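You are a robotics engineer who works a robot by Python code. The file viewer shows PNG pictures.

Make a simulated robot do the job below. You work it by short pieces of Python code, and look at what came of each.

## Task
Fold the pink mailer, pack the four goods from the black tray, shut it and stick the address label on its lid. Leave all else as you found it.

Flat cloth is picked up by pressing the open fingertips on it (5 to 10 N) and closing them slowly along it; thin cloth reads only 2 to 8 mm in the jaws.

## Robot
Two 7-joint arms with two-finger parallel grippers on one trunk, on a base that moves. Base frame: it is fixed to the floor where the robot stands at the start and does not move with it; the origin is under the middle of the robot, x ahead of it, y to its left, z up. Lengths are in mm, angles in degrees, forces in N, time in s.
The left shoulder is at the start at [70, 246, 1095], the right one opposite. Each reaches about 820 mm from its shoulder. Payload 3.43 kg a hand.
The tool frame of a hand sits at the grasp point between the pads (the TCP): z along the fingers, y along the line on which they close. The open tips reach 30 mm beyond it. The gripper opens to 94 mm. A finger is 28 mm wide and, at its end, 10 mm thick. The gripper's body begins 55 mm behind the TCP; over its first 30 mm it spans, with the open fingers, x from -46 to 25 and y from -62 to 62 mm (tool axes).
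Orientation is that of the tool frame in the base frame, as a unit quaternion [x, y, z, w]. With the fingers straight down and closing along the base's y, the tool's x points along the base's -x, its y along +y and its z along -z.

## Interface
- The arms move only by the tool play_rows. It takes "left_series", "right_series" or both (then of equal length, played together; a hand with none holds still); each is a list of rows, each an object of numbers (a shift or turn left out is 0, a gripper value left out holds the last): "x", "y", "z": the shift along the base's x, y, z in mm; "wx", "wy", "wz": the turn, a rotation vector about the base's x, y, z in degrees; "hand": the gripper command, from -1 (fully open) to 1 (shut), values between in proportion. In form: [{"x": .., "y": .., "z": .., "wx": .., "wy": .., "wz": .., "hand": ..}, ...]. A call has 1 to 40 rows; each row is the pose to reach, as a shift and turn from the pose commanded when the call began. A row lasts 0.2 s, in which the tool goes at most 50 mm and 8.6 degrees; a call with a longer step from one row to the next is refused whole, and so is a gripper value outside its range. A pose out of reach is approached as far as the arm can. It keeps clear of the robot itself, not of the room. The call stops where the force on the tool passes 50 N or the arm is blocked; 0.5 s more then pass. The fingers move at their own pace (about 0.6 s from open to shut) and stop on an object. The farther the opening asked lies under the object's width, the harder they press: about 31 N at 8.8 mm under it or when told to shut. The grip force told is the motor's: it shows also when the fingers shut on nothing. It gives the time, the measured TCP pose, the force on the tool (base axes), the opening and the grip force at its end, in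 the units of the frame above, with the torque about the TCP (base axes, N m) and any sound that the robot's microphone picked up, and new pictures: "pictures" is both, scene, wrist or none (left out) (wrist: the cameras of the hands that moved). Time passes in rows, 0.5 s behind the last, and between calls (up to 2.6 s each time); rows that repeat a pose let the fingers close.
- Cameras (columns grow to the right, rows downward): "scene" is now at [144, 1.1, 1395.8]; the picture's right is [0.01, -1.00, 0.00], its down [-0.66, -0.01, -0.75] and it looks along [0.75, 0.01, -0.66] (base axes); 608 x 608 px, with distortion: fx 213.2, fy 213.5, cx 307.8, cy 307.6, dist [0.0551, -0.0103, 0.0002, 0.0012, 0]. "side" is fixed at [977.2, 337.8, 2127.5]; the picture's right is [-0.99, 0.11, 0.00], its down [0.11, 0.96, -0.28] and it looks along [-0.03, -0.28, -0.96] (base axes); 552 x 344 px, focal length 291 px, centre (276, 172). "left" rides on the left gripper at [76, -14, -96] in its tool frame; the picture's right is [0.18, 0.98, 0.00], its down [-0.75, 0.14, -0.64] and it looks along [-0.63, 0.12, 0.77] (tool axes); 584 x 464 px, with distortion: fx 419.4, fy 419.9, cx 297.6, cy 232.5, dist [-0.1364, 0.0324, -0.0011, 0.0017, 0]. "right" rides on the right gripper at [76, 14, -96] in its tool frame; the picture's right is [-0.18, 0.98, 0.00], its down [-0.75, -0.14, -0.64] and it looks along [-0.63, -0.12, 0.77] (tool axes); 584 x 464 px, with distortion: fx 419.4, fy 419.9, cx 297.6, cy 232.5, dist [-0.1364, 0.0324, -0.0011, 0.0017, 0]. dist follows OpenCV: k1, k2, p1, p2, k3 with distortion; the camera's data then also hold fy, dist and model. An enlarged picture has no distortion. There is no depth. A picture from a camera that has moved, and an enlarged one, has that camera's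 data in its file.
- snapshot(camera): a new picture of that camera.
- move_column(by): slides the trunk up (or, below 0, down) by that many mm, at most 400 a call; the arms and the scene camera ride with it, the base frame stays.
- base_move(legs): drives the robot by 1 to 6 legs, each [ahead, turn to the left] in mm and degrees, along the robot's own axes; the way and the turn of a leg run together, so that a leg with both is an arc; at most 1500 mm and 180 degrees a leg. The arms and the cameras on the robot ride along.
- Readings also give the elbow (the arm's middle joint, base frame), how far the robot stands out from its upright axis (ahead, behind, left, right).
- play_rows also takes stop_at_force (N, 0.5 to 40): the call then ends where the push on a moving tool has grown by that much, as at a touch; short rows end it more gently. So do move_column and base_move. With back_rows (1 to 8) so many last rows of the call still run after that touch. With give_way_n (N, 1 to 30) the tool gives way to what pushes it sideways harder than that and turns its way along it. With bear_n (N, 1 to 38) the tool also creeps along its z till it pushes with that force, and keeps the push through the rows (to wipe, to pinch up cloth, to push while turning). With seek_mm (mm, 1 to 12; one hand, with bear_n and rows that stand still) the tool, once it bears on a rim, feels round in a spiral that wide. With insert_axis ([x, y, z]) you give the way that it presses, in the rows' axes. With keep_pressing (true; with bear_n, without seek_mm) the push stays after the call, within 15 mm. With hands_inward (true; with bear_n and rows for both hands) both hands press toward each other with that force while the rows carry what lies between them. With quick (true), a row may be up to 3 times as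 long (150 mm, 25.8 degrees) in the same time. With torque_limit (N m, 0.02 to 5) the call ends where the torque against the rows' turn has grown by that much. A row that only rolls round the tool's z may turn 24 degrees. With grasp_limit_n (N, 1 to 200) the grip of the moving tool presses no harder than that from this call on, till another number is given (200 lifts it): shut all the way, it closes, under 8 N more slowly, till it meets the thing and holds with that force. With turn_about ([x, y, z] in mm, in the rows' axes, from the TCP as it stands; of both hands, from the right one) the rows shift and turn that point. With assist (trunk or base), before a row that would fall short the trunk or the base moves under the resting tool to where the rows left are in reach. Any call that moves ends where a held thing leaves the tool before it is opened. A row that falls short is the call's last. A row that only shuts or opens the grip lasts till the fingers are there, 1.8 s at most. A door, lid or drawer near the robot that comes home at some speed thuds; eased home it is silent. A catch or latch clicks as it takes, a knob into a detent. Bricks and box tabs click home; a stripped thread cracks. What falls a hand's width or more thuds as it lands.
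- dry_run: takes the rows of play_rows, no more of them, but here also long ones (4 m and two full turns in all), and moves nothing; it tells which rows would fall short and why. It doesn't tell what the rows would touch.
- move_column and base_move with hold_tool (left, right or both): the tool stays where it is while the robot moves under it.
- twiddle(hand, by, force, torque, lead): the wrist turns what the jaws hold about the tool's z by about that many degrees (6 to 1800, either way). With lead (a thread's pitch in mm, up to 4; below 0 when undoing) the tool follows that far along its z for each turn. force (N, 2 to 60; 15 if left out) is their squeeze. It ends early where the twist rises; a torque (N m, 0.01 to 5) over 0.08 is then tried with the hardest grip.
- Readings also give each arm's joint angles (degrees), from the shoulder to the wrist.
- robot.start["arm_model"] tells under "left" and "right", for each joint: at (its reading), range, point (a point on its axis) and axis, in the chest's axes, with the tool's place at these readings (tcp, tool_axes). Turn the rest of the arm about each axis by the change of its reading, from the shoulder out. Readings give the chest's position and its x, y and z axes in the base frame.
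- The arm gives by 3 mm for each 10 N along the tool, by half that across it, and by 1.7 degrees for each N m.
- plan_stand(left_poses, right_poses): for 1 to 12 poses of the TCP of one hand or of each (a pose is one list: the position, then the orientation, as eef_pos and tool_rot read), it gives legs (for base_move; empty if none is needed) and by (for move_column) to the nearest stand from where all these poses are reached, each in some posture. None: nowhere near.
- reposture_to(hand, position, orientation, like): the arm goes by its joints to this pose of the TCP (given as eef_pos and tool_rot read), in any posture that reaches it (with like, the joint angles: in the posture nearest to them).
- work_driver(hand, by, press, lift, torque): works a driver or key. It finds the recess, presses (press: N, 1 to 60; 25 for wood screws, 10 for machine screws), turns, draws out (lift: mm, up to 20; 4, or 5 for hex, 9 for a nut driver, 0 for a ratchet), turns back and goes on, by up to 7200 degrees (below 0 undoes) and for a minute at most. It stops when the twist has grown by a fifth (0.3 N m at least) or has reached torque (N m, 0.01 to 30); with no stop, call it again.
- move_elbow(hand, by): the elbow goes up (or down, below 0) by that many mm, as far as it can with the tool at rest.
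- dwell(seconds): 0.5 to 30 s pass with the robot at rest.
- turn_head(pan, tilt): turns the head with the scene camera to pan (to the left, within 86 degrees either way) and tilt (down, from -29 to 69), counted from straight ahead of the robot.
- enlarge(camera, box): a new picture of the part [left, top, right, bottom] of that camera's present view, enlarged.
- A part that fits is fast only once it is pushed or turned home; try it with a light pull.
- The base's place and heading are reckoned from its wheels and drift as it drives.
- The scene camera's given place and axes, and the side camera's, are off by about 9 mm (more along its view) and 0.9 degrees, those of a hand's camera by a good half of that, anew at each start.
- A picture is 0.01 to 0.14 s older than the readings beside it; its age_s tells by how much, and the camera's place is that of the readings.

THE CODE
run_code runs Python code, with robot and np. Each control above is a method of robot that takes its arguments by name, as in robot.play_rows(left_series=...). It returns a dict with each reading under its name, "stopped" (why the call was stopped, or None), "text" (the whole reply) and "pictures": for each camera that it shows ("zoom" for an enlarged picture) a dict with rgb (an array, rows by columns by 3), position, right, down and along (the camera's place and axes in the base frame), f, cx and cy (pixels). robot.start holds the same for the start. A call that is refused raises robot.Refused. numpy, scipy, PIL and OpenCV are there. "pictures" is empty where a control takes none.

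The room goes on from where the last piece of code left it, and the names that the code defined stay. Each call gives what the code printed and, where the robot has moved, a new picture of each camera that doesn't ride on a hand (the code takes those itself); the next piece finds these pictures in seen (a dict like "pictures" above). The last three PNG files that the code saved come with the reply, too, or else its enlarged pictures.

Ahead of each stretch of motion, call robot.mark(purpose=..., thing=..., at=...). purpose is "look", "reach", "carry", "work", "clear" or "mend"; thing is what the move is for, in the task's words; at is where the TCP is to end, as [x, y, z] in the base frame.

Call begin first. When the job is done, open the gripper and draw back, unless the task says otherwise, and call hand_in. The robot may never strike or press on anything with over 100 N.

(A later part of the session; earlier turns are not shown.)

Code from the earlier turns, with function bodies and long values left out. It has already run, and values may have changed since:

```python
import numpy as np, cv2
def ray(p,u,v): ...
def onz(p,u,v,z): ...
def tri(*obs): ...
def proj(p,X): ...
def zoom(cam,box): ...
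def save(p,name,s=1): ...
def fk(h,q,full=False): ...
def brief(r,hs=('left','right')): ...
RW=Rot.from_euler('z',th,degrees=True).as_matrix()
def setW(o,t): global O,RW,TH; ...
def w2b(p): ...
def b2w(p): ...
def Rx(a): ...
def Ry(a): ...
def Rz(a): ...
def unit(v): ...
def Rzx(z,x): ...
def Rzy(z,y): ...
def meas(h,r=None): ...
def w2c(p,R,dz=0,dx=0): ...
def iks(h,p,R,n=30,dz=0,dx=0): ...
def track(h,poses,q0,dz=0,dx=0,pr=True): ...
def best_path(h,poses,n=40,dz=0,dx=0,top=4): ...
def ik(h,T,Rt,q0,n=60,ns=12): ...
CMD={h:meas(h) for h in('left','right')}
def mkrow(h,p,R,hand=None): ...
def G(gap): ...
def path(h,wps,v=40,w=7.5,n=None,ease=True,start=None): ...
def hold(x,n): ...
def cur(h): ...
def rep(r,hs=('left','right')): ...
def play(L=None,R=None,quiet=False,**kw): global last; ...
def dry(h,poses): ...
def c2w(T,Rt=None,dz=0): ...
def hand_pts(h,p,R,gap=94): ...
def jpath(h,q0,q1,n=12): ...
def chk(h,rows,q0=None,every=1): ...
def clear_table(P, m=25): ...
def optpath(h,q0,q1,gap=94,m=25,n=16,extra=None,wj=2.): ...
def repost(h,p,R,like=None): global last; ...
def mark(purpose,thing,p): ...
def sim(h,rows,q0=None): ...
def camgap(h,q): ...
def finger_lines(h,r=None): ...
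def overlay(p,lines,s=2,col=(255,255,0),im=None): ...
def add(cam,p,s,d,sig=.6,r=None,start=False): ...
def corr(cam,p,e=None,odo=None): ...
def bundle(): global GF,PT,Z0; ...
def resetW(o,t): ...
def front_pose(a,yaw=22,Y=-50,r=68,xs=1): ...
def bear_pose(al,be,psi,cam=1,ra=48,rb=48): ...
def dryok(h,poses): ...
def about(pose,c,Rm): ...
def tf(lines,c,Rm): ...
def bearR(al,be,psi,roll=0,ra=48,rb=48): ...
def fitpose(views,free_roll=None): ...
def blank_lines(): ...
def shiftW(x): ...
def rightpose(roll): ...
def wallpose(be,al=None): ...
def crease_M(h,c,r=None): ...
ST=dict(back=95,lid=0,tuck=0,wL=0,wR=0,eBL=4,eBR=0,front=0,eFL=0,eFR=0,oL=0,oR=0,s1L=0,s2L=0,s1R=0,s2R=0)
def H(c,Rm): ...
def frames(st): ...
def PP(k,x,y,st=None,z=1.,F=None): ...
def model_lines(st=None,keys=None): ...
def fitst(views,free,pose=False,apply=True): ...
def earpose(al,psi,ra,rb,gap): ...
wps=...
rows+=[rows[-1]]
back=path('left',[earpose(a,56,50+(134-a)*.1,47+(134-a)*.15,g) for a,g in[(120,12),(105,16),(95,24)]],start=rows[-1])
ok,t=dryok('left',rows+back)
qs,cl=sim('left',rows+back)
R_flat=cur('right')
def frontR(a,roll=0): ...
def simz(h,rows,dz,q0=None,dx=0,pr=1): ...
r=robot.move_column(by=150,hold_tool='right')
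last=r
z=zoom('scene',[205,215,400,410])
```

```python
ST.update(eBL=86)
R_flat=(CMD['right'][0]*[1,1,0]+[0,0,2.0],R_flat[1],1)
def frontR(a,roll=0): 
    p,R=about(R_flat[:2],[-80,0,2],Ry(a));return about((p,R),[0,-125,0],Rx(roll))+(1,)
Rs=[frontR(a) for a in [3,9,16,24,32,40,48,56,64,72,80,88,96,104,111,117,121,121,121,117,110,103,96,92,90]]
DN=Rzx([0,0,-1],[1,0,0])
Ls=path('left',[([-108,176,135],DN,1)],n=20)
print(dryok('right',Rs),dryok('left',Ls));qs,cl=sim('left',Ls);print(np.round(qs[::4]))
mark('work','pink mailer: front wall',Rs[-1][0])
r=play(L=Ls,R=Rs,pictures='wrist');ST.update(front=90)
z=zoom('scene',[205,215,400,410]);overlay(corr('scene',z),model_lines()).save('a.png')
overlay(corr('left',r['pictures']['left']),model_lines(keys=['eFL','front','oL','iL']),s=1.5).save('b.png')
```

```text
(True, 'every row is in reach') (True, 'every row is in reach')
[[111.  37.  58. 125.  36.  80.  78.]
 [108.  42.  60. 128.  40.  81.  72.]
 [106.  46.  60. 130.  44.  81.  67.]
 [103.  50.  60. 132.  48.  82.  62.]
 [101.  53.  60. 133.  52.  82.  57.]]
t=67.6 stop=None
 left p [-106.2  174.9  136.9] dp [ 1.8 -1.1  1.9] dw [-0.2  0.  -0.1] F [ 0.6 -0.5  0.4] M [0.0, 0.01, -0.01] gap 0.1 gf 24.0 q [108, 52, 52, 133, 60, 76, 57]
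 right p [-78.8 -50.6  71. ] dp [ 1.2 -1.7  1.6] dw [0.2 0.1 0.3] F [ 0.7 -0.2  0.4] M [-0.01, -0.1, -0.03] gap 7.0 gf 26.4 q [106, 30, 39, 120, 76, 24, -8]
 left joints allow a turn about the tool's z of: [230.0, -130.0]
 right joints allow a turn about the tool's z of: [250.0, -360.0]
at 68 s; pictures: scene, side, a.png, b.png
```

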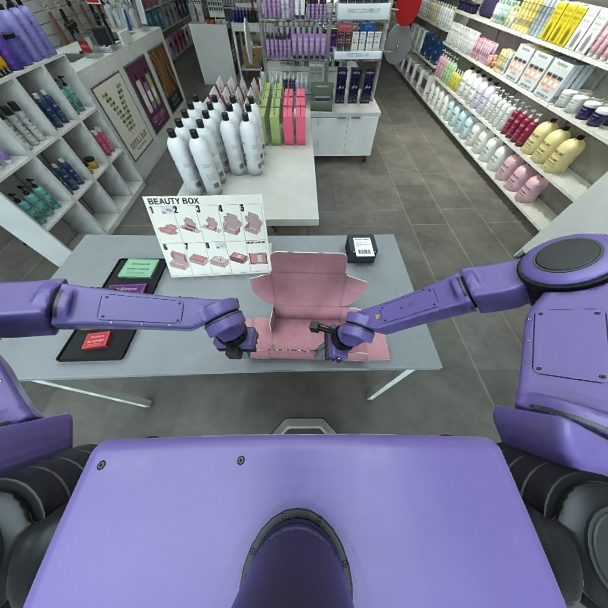

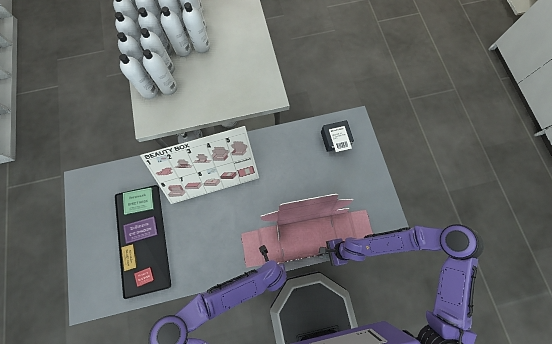

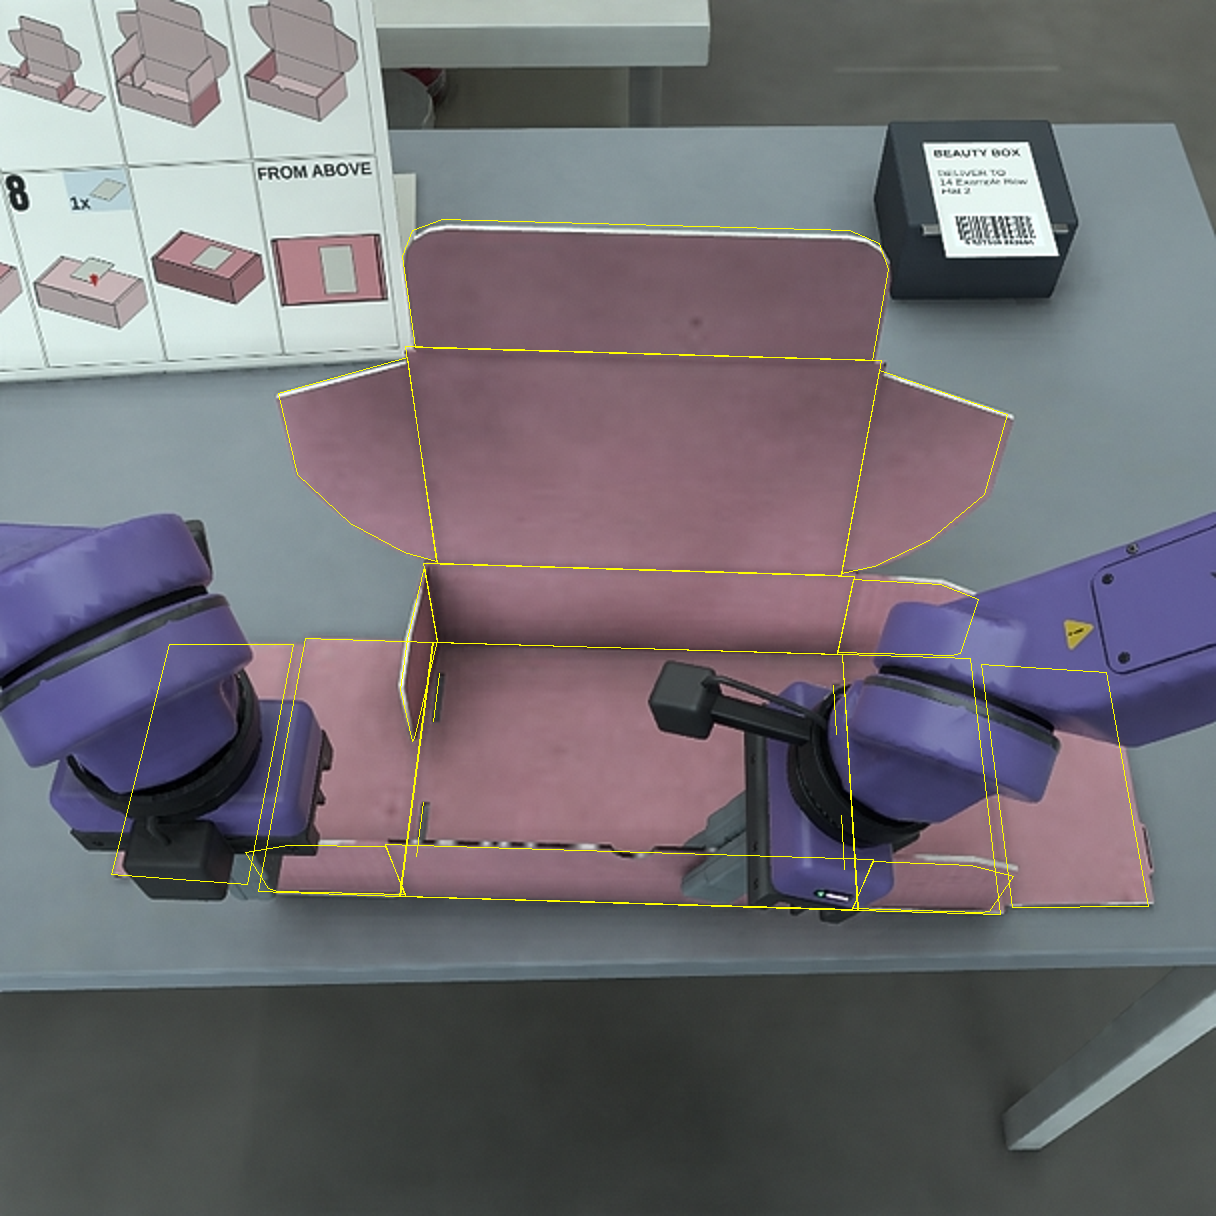

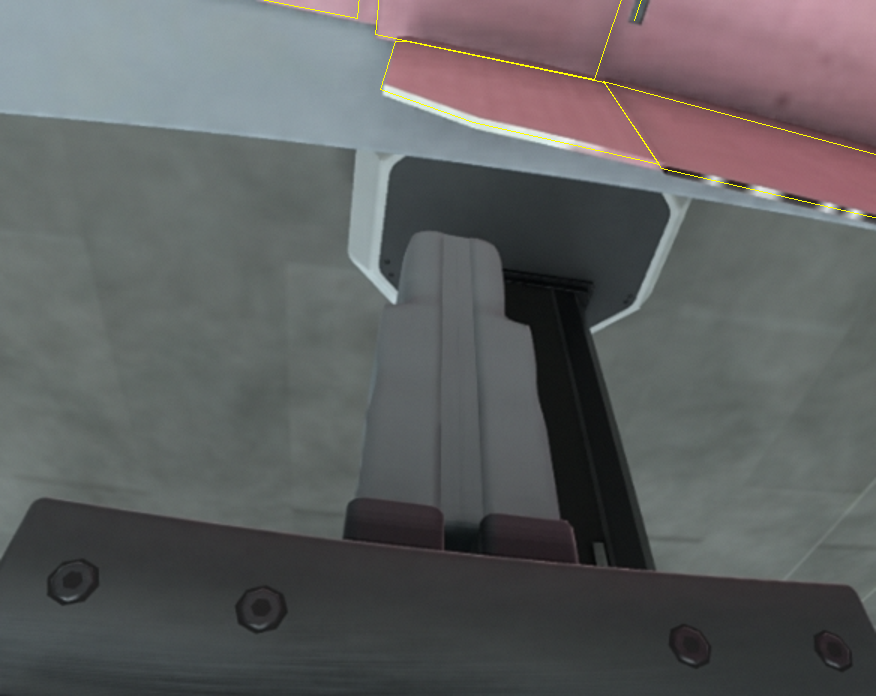

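```python
def post_front(al,s=1,r=46,z=60,extra=0):
    a=np.array([np.sin(np.radians(al)),s*np.cos(np.radians(al)),0]);n=np.array([np.cos(np.radians(al)),-s*np.sin(np.radians(al)),0])
    h=14*abs(n[0])+14.5*abs(n[1])-1.5*abs(np.sin(np.radians(2*al)))+1.4+extra
    return np.array([-80,s*122,z])+r*a-h*n
def sidetool(c,e,g=0,s=1,X=-32,off=8,cam=1):
    zt=np.array([0,-s*np.cos(np.radians(e)),-np.sin(np.radians(e))]);u=np.array([0,-s*np.sin(np.radians(e)),np.cos(np.radians(e))])
    p=np.array([X,s*c[0],c[1]])-29*zt-(g/2+off)*u
    return (p,Rzx(zt,[cam,0,0]),G(g))
def chain(th,ph,d):
    u=lambda a:np.array([np.cos(np.radians(a)),np.sin(np.radians(a))])
    s1=min(90,ph*.53) if ph<75 else min(90,ph-35)
    return np.array([125.3,1])+77.7*u(th)+6.7*u(th+s1)+d*u(th+ph)+1.4*u(th+ph-90)
ear=path('left',[([-103,172,75],DN,1)]+[(post_front(a),DN,1) for a in [0,15,30,45,60,75,90,105,120,136]],v=20)
ear+=[ear[-1]]
preS=sidetool((308,21),35)
out=path('left',[(post_front(100,z=68),DN,1),([-32,200,90],sidetool((0,0),75)[1],1),(sidetool((305,55),45)),preS],start=ear[-1],v=38)
print(len(ear),len(out),dryok('left',ear+out));qs,cl=sim('left',ear+out);print(np.round(qs[::4]),cl)
print(np.round([hand_pts('left',x[0],x[1],0)[:,2].min() for x in out]))
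```

```text
12 10 (True, 'every row is in reach')
[[106.  51.  51. 133.  58.  75.  58.]
 [ 95.  45.  52. 122.  54.  69.  60.]
 [ 91.  35.  58. 109.  61.  71.  55.]
 [ 90.  34.  60. 109.  60.  73.  55.]
 [ 88.  70.  64. 112.  87.  57.  14.]
 [ 68.  72.  71.  84. 133.  68. -47.]] 5.681686766447104
[35. 45. 56. 58. 56. 53. 48. 41. 18.  6.]
at 68 s; pictures: scene, side
```

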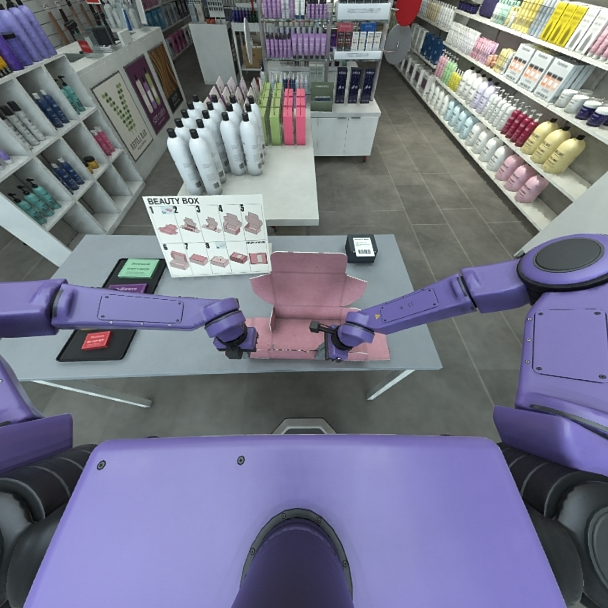

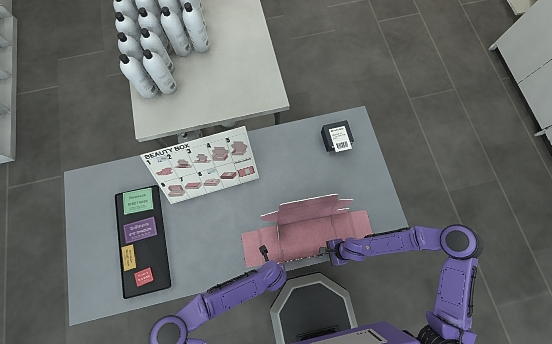

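```python
ear=path('left',[([-103,172,75],DN,1)],v=25,ease=False)+[(post_front(a),DN,1) for a in [-4,12,28,44,60,76,92,108,122,132,137,137]]
out=path('left',[(post_front(100,z=68),DN,1),([-32,200,92],sidetool((0,0),75)[1],1),(sidetool((310,60),45)),preS],start=ear[-1],n=14)
Ls=ear+out
R0=frontR(90);Rs=[R0]*(len(Ls)-6)+[frontR(90-1.5*t,4.5*t) for t in (.15,.4,.65,.85,1,1)]
mark('work','pink mailer: left front ear',post_front(137))
r=play(L=Ls,R=Rs,pictures='wrist');ST.update(front=88.5,eFL=88)
z=zoom('scene',[185,215,400,410]);overlay(corr('scene',z),tf(model_lines(),[0,-125,0],Rx(4.5))).save('a.png')
overlay(corr('left',r['pictures']['left']),tf(model_lines(keys=['eFL','eBL','front','oL','iL']),[0,-125,0],Rx(4.5)),s=2).save('b.png')
```

```text
t=74.0 stop=None
 left p [-30.4 337.   31.8] dp [1.6 0.6 0.7] dw [-0.3  0.1  0.2] F [ 0.4 -0.9 -0.5] M [0.01, -0.02, -0.03] gap 0.1 gf 24.4 q [71, 68, 64, 79, 142, 70, -55]
 right p [-82.3 -55.6  75.8] dp [-0.5 -1.   0.6] dw [-0.6 -0.2  0.5] F [0.3 0.1 0.9] M [-0.3, -0.03, 0.03] gap 7.0 gf 26.1 q [106, 34, 38, 122, 70, 21, -6]
 left joints allow a turn about the tool's z of: [120.0, -240.0]
 right joints allow a turn about the tool's z of: [240.0, -340.0]
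at 74 s; pictures: scene, side, a.png, b.png
```

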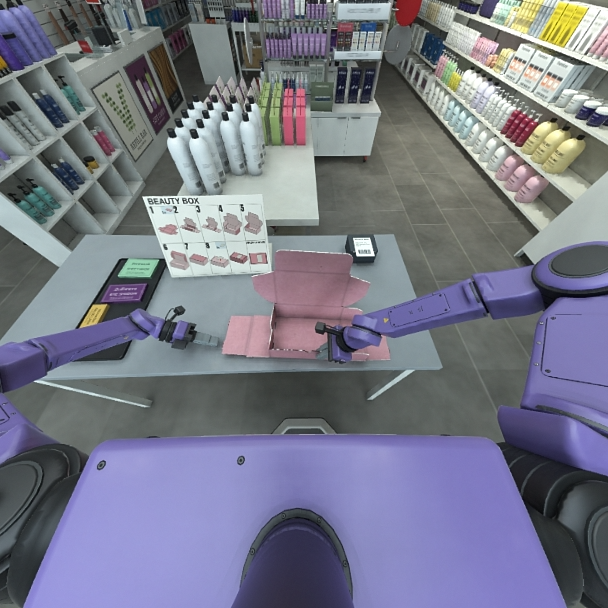

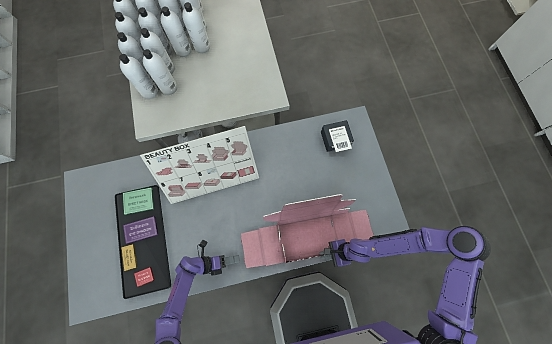

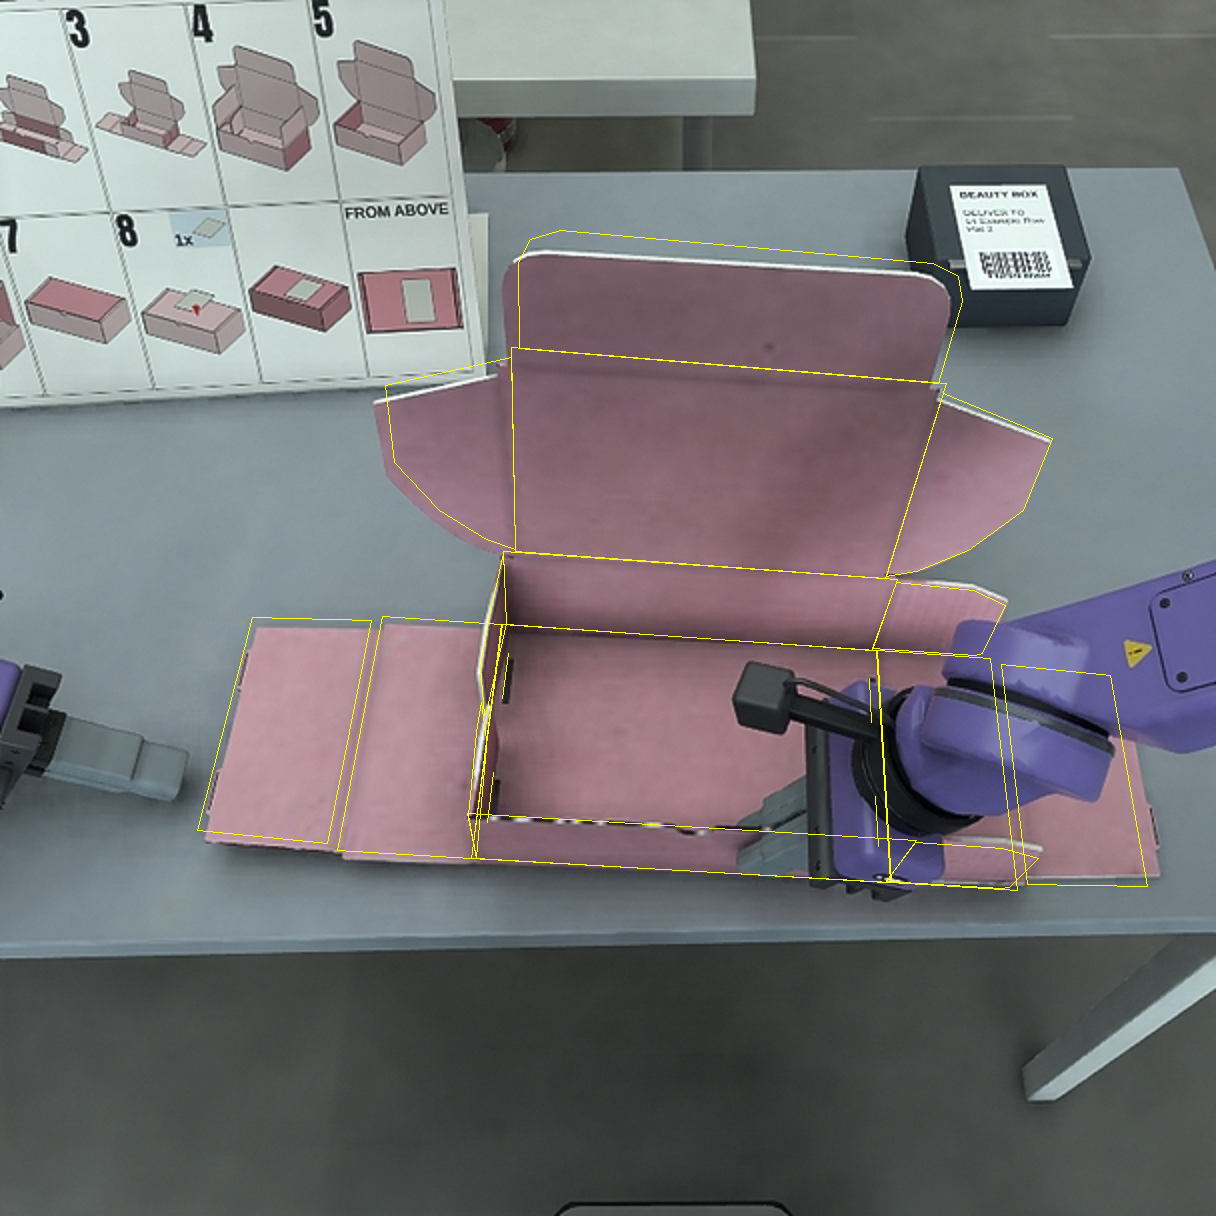

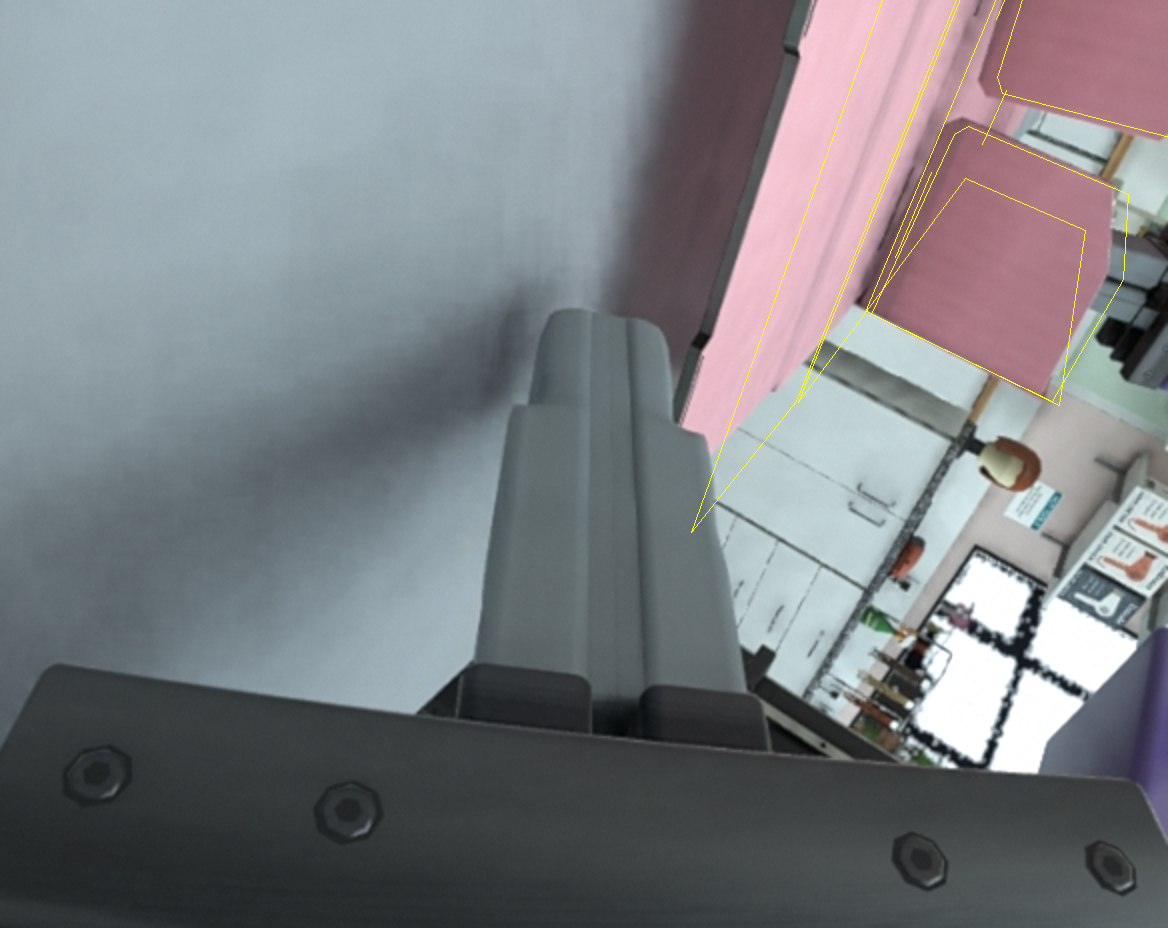

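```python
def onplane(p,u,v,n,d):
    o,dr=ray(p,u,v);o=b2w(o);dr=RW.T@dr;n=np.array(n,float);return o+dr*(d-n@o)/(n@dr)
wl=corr('left',r['pictures']['left'])
for uv in[(799,56),(708,334)]: print(onplane(wl,uv[0]/2,uv[1]/2,[0,1,0],284.5))
print(tri((wl,799/2,56/2),(corr('scene',z),241/2,690/2)), b2w(tri((wl,799/2,56/2),(corr('scene',z),241/2,690/2))[0]))
```

```text
[ 24.7 284.5  23.6]
[-26.9 284.5  23.1]
(array([1116.6,  273.2,  824. ]), [0.0, 0.0]) [ 24.3 282.8  23. ]
at 74 s; pictures: none, as the robot has not moved
```

```python
def sidepose(th,ph,d,s=1,X=-32,cam=1):
    inner=th+ph;e=np.interp(inner,[0,48,130,150],[35,35,84,90]);g=np.interp(inner,[112,165],[0,58])
    return sidetool(chain(th,ph,d),e,g,s,X,cam=cam)
Rr=cur('right');Rup=(Rr[0]+[0,0,1.5],Rr[1],1)
scoop=[sidetool((304,19),35),sidetool((297,18.5),35),sidetool((284,18.5),35),sidetool((274,19),35),sidetool((270,27),35)]
sweep=[sidepose(th,min(42,.87*th),np.interp(th,[10,46],[62,58])) for th in [12,18,25,32,39,46,53,60,67,74,80,85,88,89]]
Ls=scoop+path('left',sweep,start=scoop[-1],v=22,w=7.5,ease=False)
Rs=[Rup]*5+[frontR(88.5,4.5*t) for t in(1,.75,.5,.25,0)]
print(len(Ls),dryok('left',Ls));qs,cl=sim('left',Ls);print(np.round(qs[::4]),cl)
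mark('work','pink mailer: left side wall',Ls[-1][0])
r=play(L=Ls,R=Rs,pictures='wrist');ST.update(oL=89,s1L=22,s2L=20)
z=zoom('scene',[205,215,400,410]);overlay(corr('scene',z),model_lines()).save('a.png')
overlay(corr('left',r['pictures']['left']),model_lines(keys=['front','oL','iL']),s=1.5).save('b.png')
overlay(corr('right',robot.snapshot(camera='right')['pictures']['right']),model_lines(),s=1.5).save('c.png')
```

```text
17 (True, 'every row is in reach')
[[ 68.  68.  68.  80. 139.  69. -53.]
 [ 60.  70.  80.  86. 133.  65. -44.]
 [ 67.  76.  83. 104. 119.  60. -20.]
 [ 84.  68.  78. 119.  81.  66.  25.]
 [ 93.  42.  73. 116.  63.  83.  48.]] 3.1816867664470934
t=78.1 stop=None
 left p [-30.4 107.9 156.9] dp [ 1.6 -0.6  0.2] dw [-0.1  0.2  0.1] F [ 1.6  1.9 -0.6] M [0.07, -0.03, 0.0] gap 20.6 gf 0.0 q [108, 37, 57, 116, 77, 69, 52]
 right p [-82.5 -51.8  70.5] dp [-0.7 -2.8  1.1] dw [ 0.2  0.  -0.1] F [ 0.4 -2.1  1.6] M [-0.05, 0.01, -0.08] gap 7.0 gf 26.5 q [106, 31, 39, 122, 67, 25, -2]
 left joints allow a turn about the tool's z of: [220.0, -120.0]
 right joints allow a turn about the tool's z of: [250.0, -350.0]
at 78 s; pictures: scene, side, a.png, b.png, c.png
```

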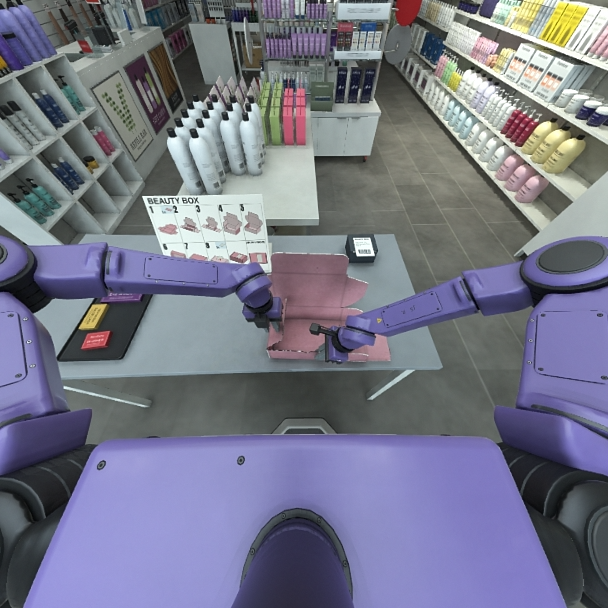

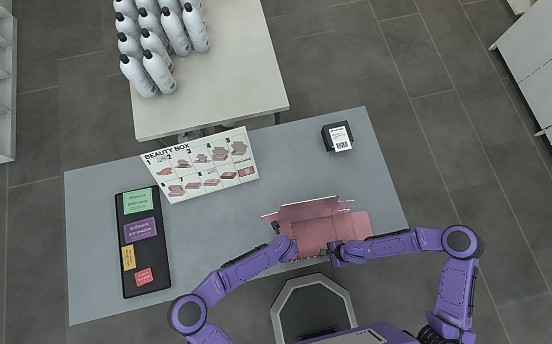

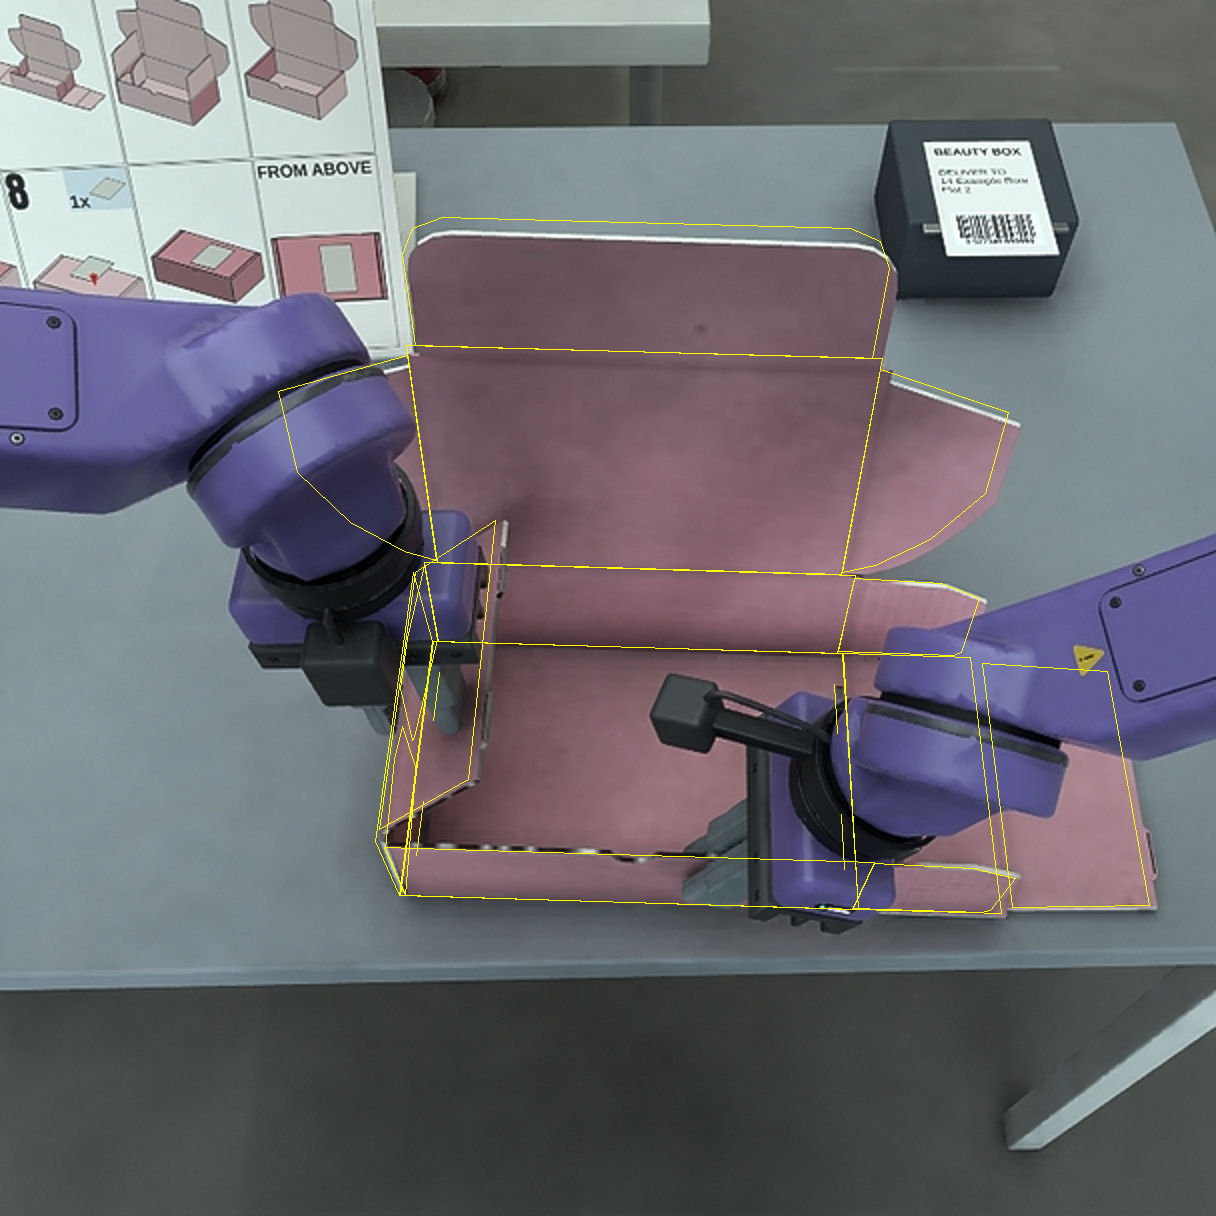

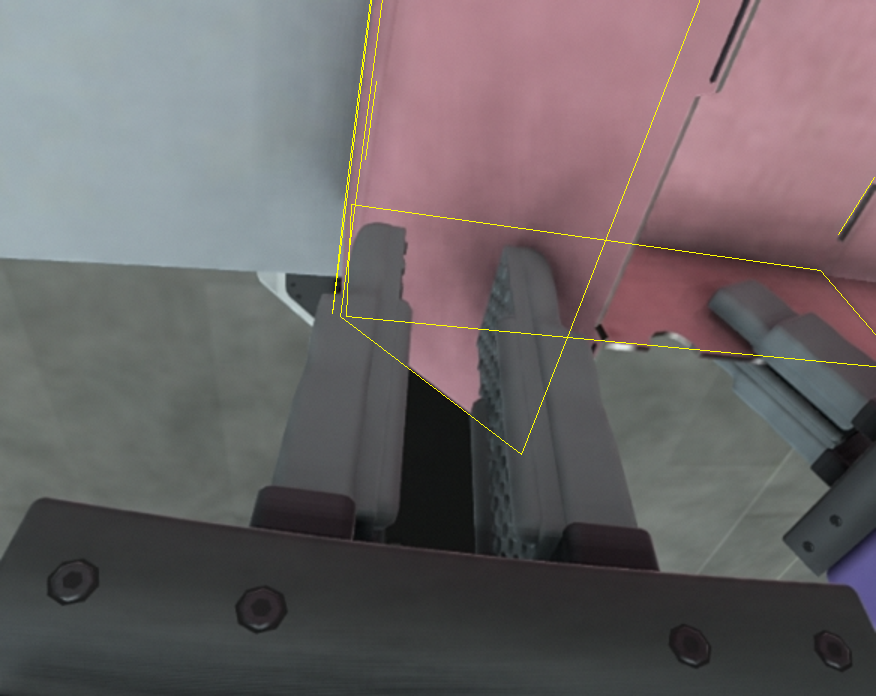

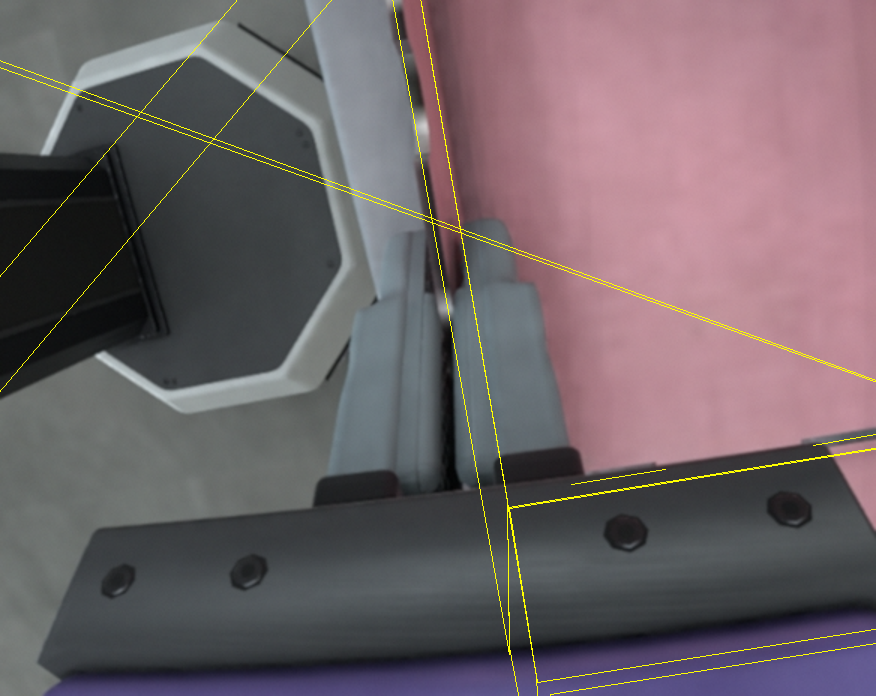

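```python
wl=r['pictures']['left']
x=fitst([('scene',z,2,[(('iR',-72.8,-285),(1156,908)),(('oR',-80,-203),(1003,917)),(('wR',279,-182),(1019,425)),(('eBR',138.5,-196),(987,601)),(('back',156,-122),(860,578)),(('iL',72.8,285),(505,520)),(('iL',-72.8,285),(479,783)),(('oL',-80,203),(382,838)),(('base',57.8,-118.6),(840,686)),(('oL',-80,126),(404,896))]),
 ('left',wl,1.5,[(('iL',25.5,285),(698,97)),(('base',-57.8,-118.6),(840,238))])],['back','lid','oL','s1L'],pose=True)
overlay(corr('scene',z),model_lines()).save('a.png')
z2=zoom('side',[255,190,345,275]);save(z2,'b.png',2)
```

```text
{'back': 84.1, 'lid': -0.4, 'oL': 91.1, 's1L': 20.1} [-1.  -2.9 -0.3] res [-0.6  1.   1.4  0.2 -0.5  0.1 -0.7  0.2  0.5 -0.1  1.2  0.8  0.3 -1.3  1.6  2.  -0.3  0.4 -0.1 -0.6 -0.8 -0.7  0.4 -0.2]
at 78 s; pictures: a.png, b.png
```

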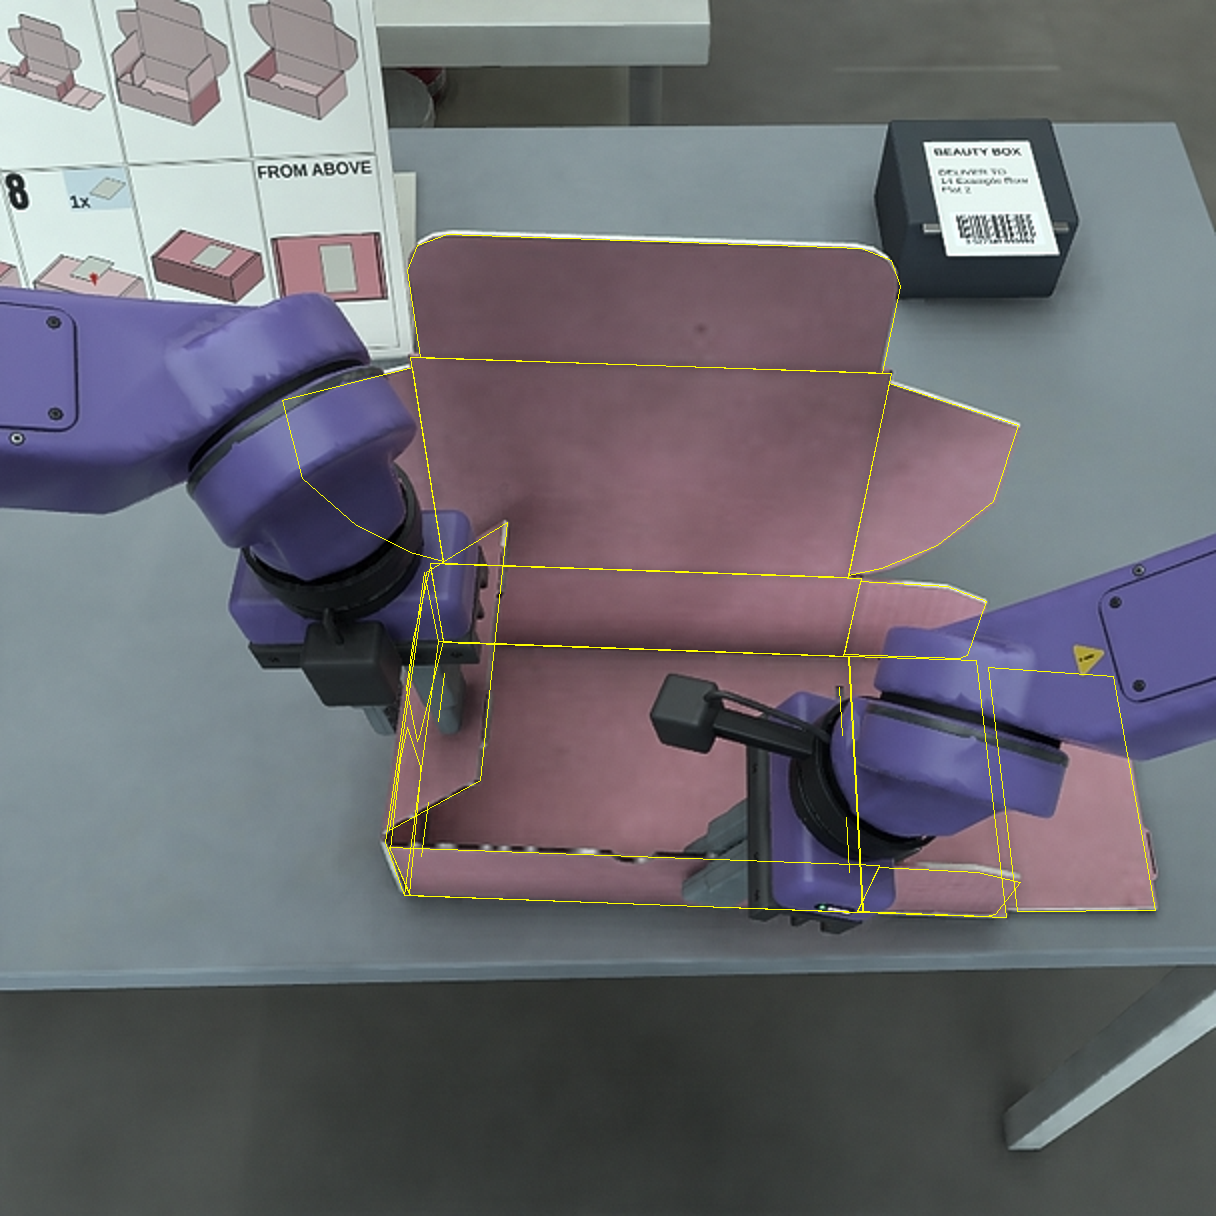

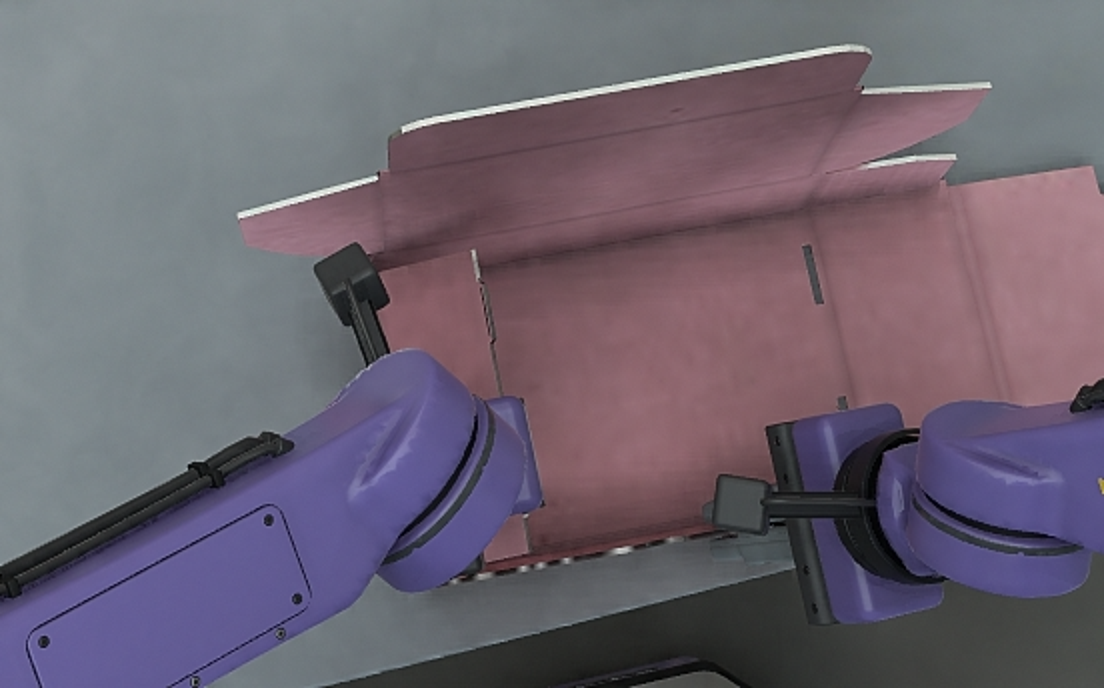

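```python
def straddle(Yp,zt,Yt=130,s=1,X=-32,cam=1): return (np.array([X,s*(Yp+Yt)/2,zt+30]),Rzx([0,0,-1],[cam,0,0]),G(Yt-Yp))
Ls=[straddle(93,121,Yt=127),straddle(84,113,Yt=129),straddle(78,101,131),straddle(74,88,132),straddle(72,76,131),straddle(72,64,131),straddle(75,52,130.5),straddle(80,42,130.5),straddle(82,39,130.5)]
mark('work','pink mailer: left side wall',Ls[-1][0])
r=play(L=Ls,pictures='wrist');ST.update(oL=90,s1L=90,s2L=47)
z=zoom('scene',[235,280,345,390]);overlay(corr('scene',z),model_lines()).save('a.png')
overlay(corr('left',r['pictures']['left']),model_lines(keys=['front','oL','iL']),s=1.5).save('b.png')
z2=zoom('side',[255,190,345,275]);save(z2,'c.png',2)
```

```text
t=80.2 stop=stopped in row 9 (left hand): the force on the tool passed its limit at 58 N (the readings are from after the stop); the commanded pose is now the measured one
 left p [-29.1  98.5 108.8] dp [0. 0. 0.] dw [0. 0. 0.] F [-5.  -0.2 11.3] M [0.29, 0.12, 0.06] gap 53.4 gf 0.7 q [104, 26, 54, 109, 72, 71, 58]
 right p [-79.7 -48.3  70.5] dp [ 0.8 -1.8  1.1] dw [ 0.2 -0.3 -0.2] F [-1.  -3.3  5.8] M [0.16, 0.02, -0.04] gap 7.0 gf 27.0 q [106, 31, 39, 122, 67, 26, -2]
 left joints allow a turn about the tool's z of: [230.0, -200.0]
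 stops so far: 1, the hardest at 58 N
 stopped in row 9 (left hand): the force on the tool passed its limit at 58 N (the readings are from after the stop); the commanded pose is now the measured one
at 80 s; hardest force stop 58 N; pictures: scene, side, a.png, b.png, c.png
```

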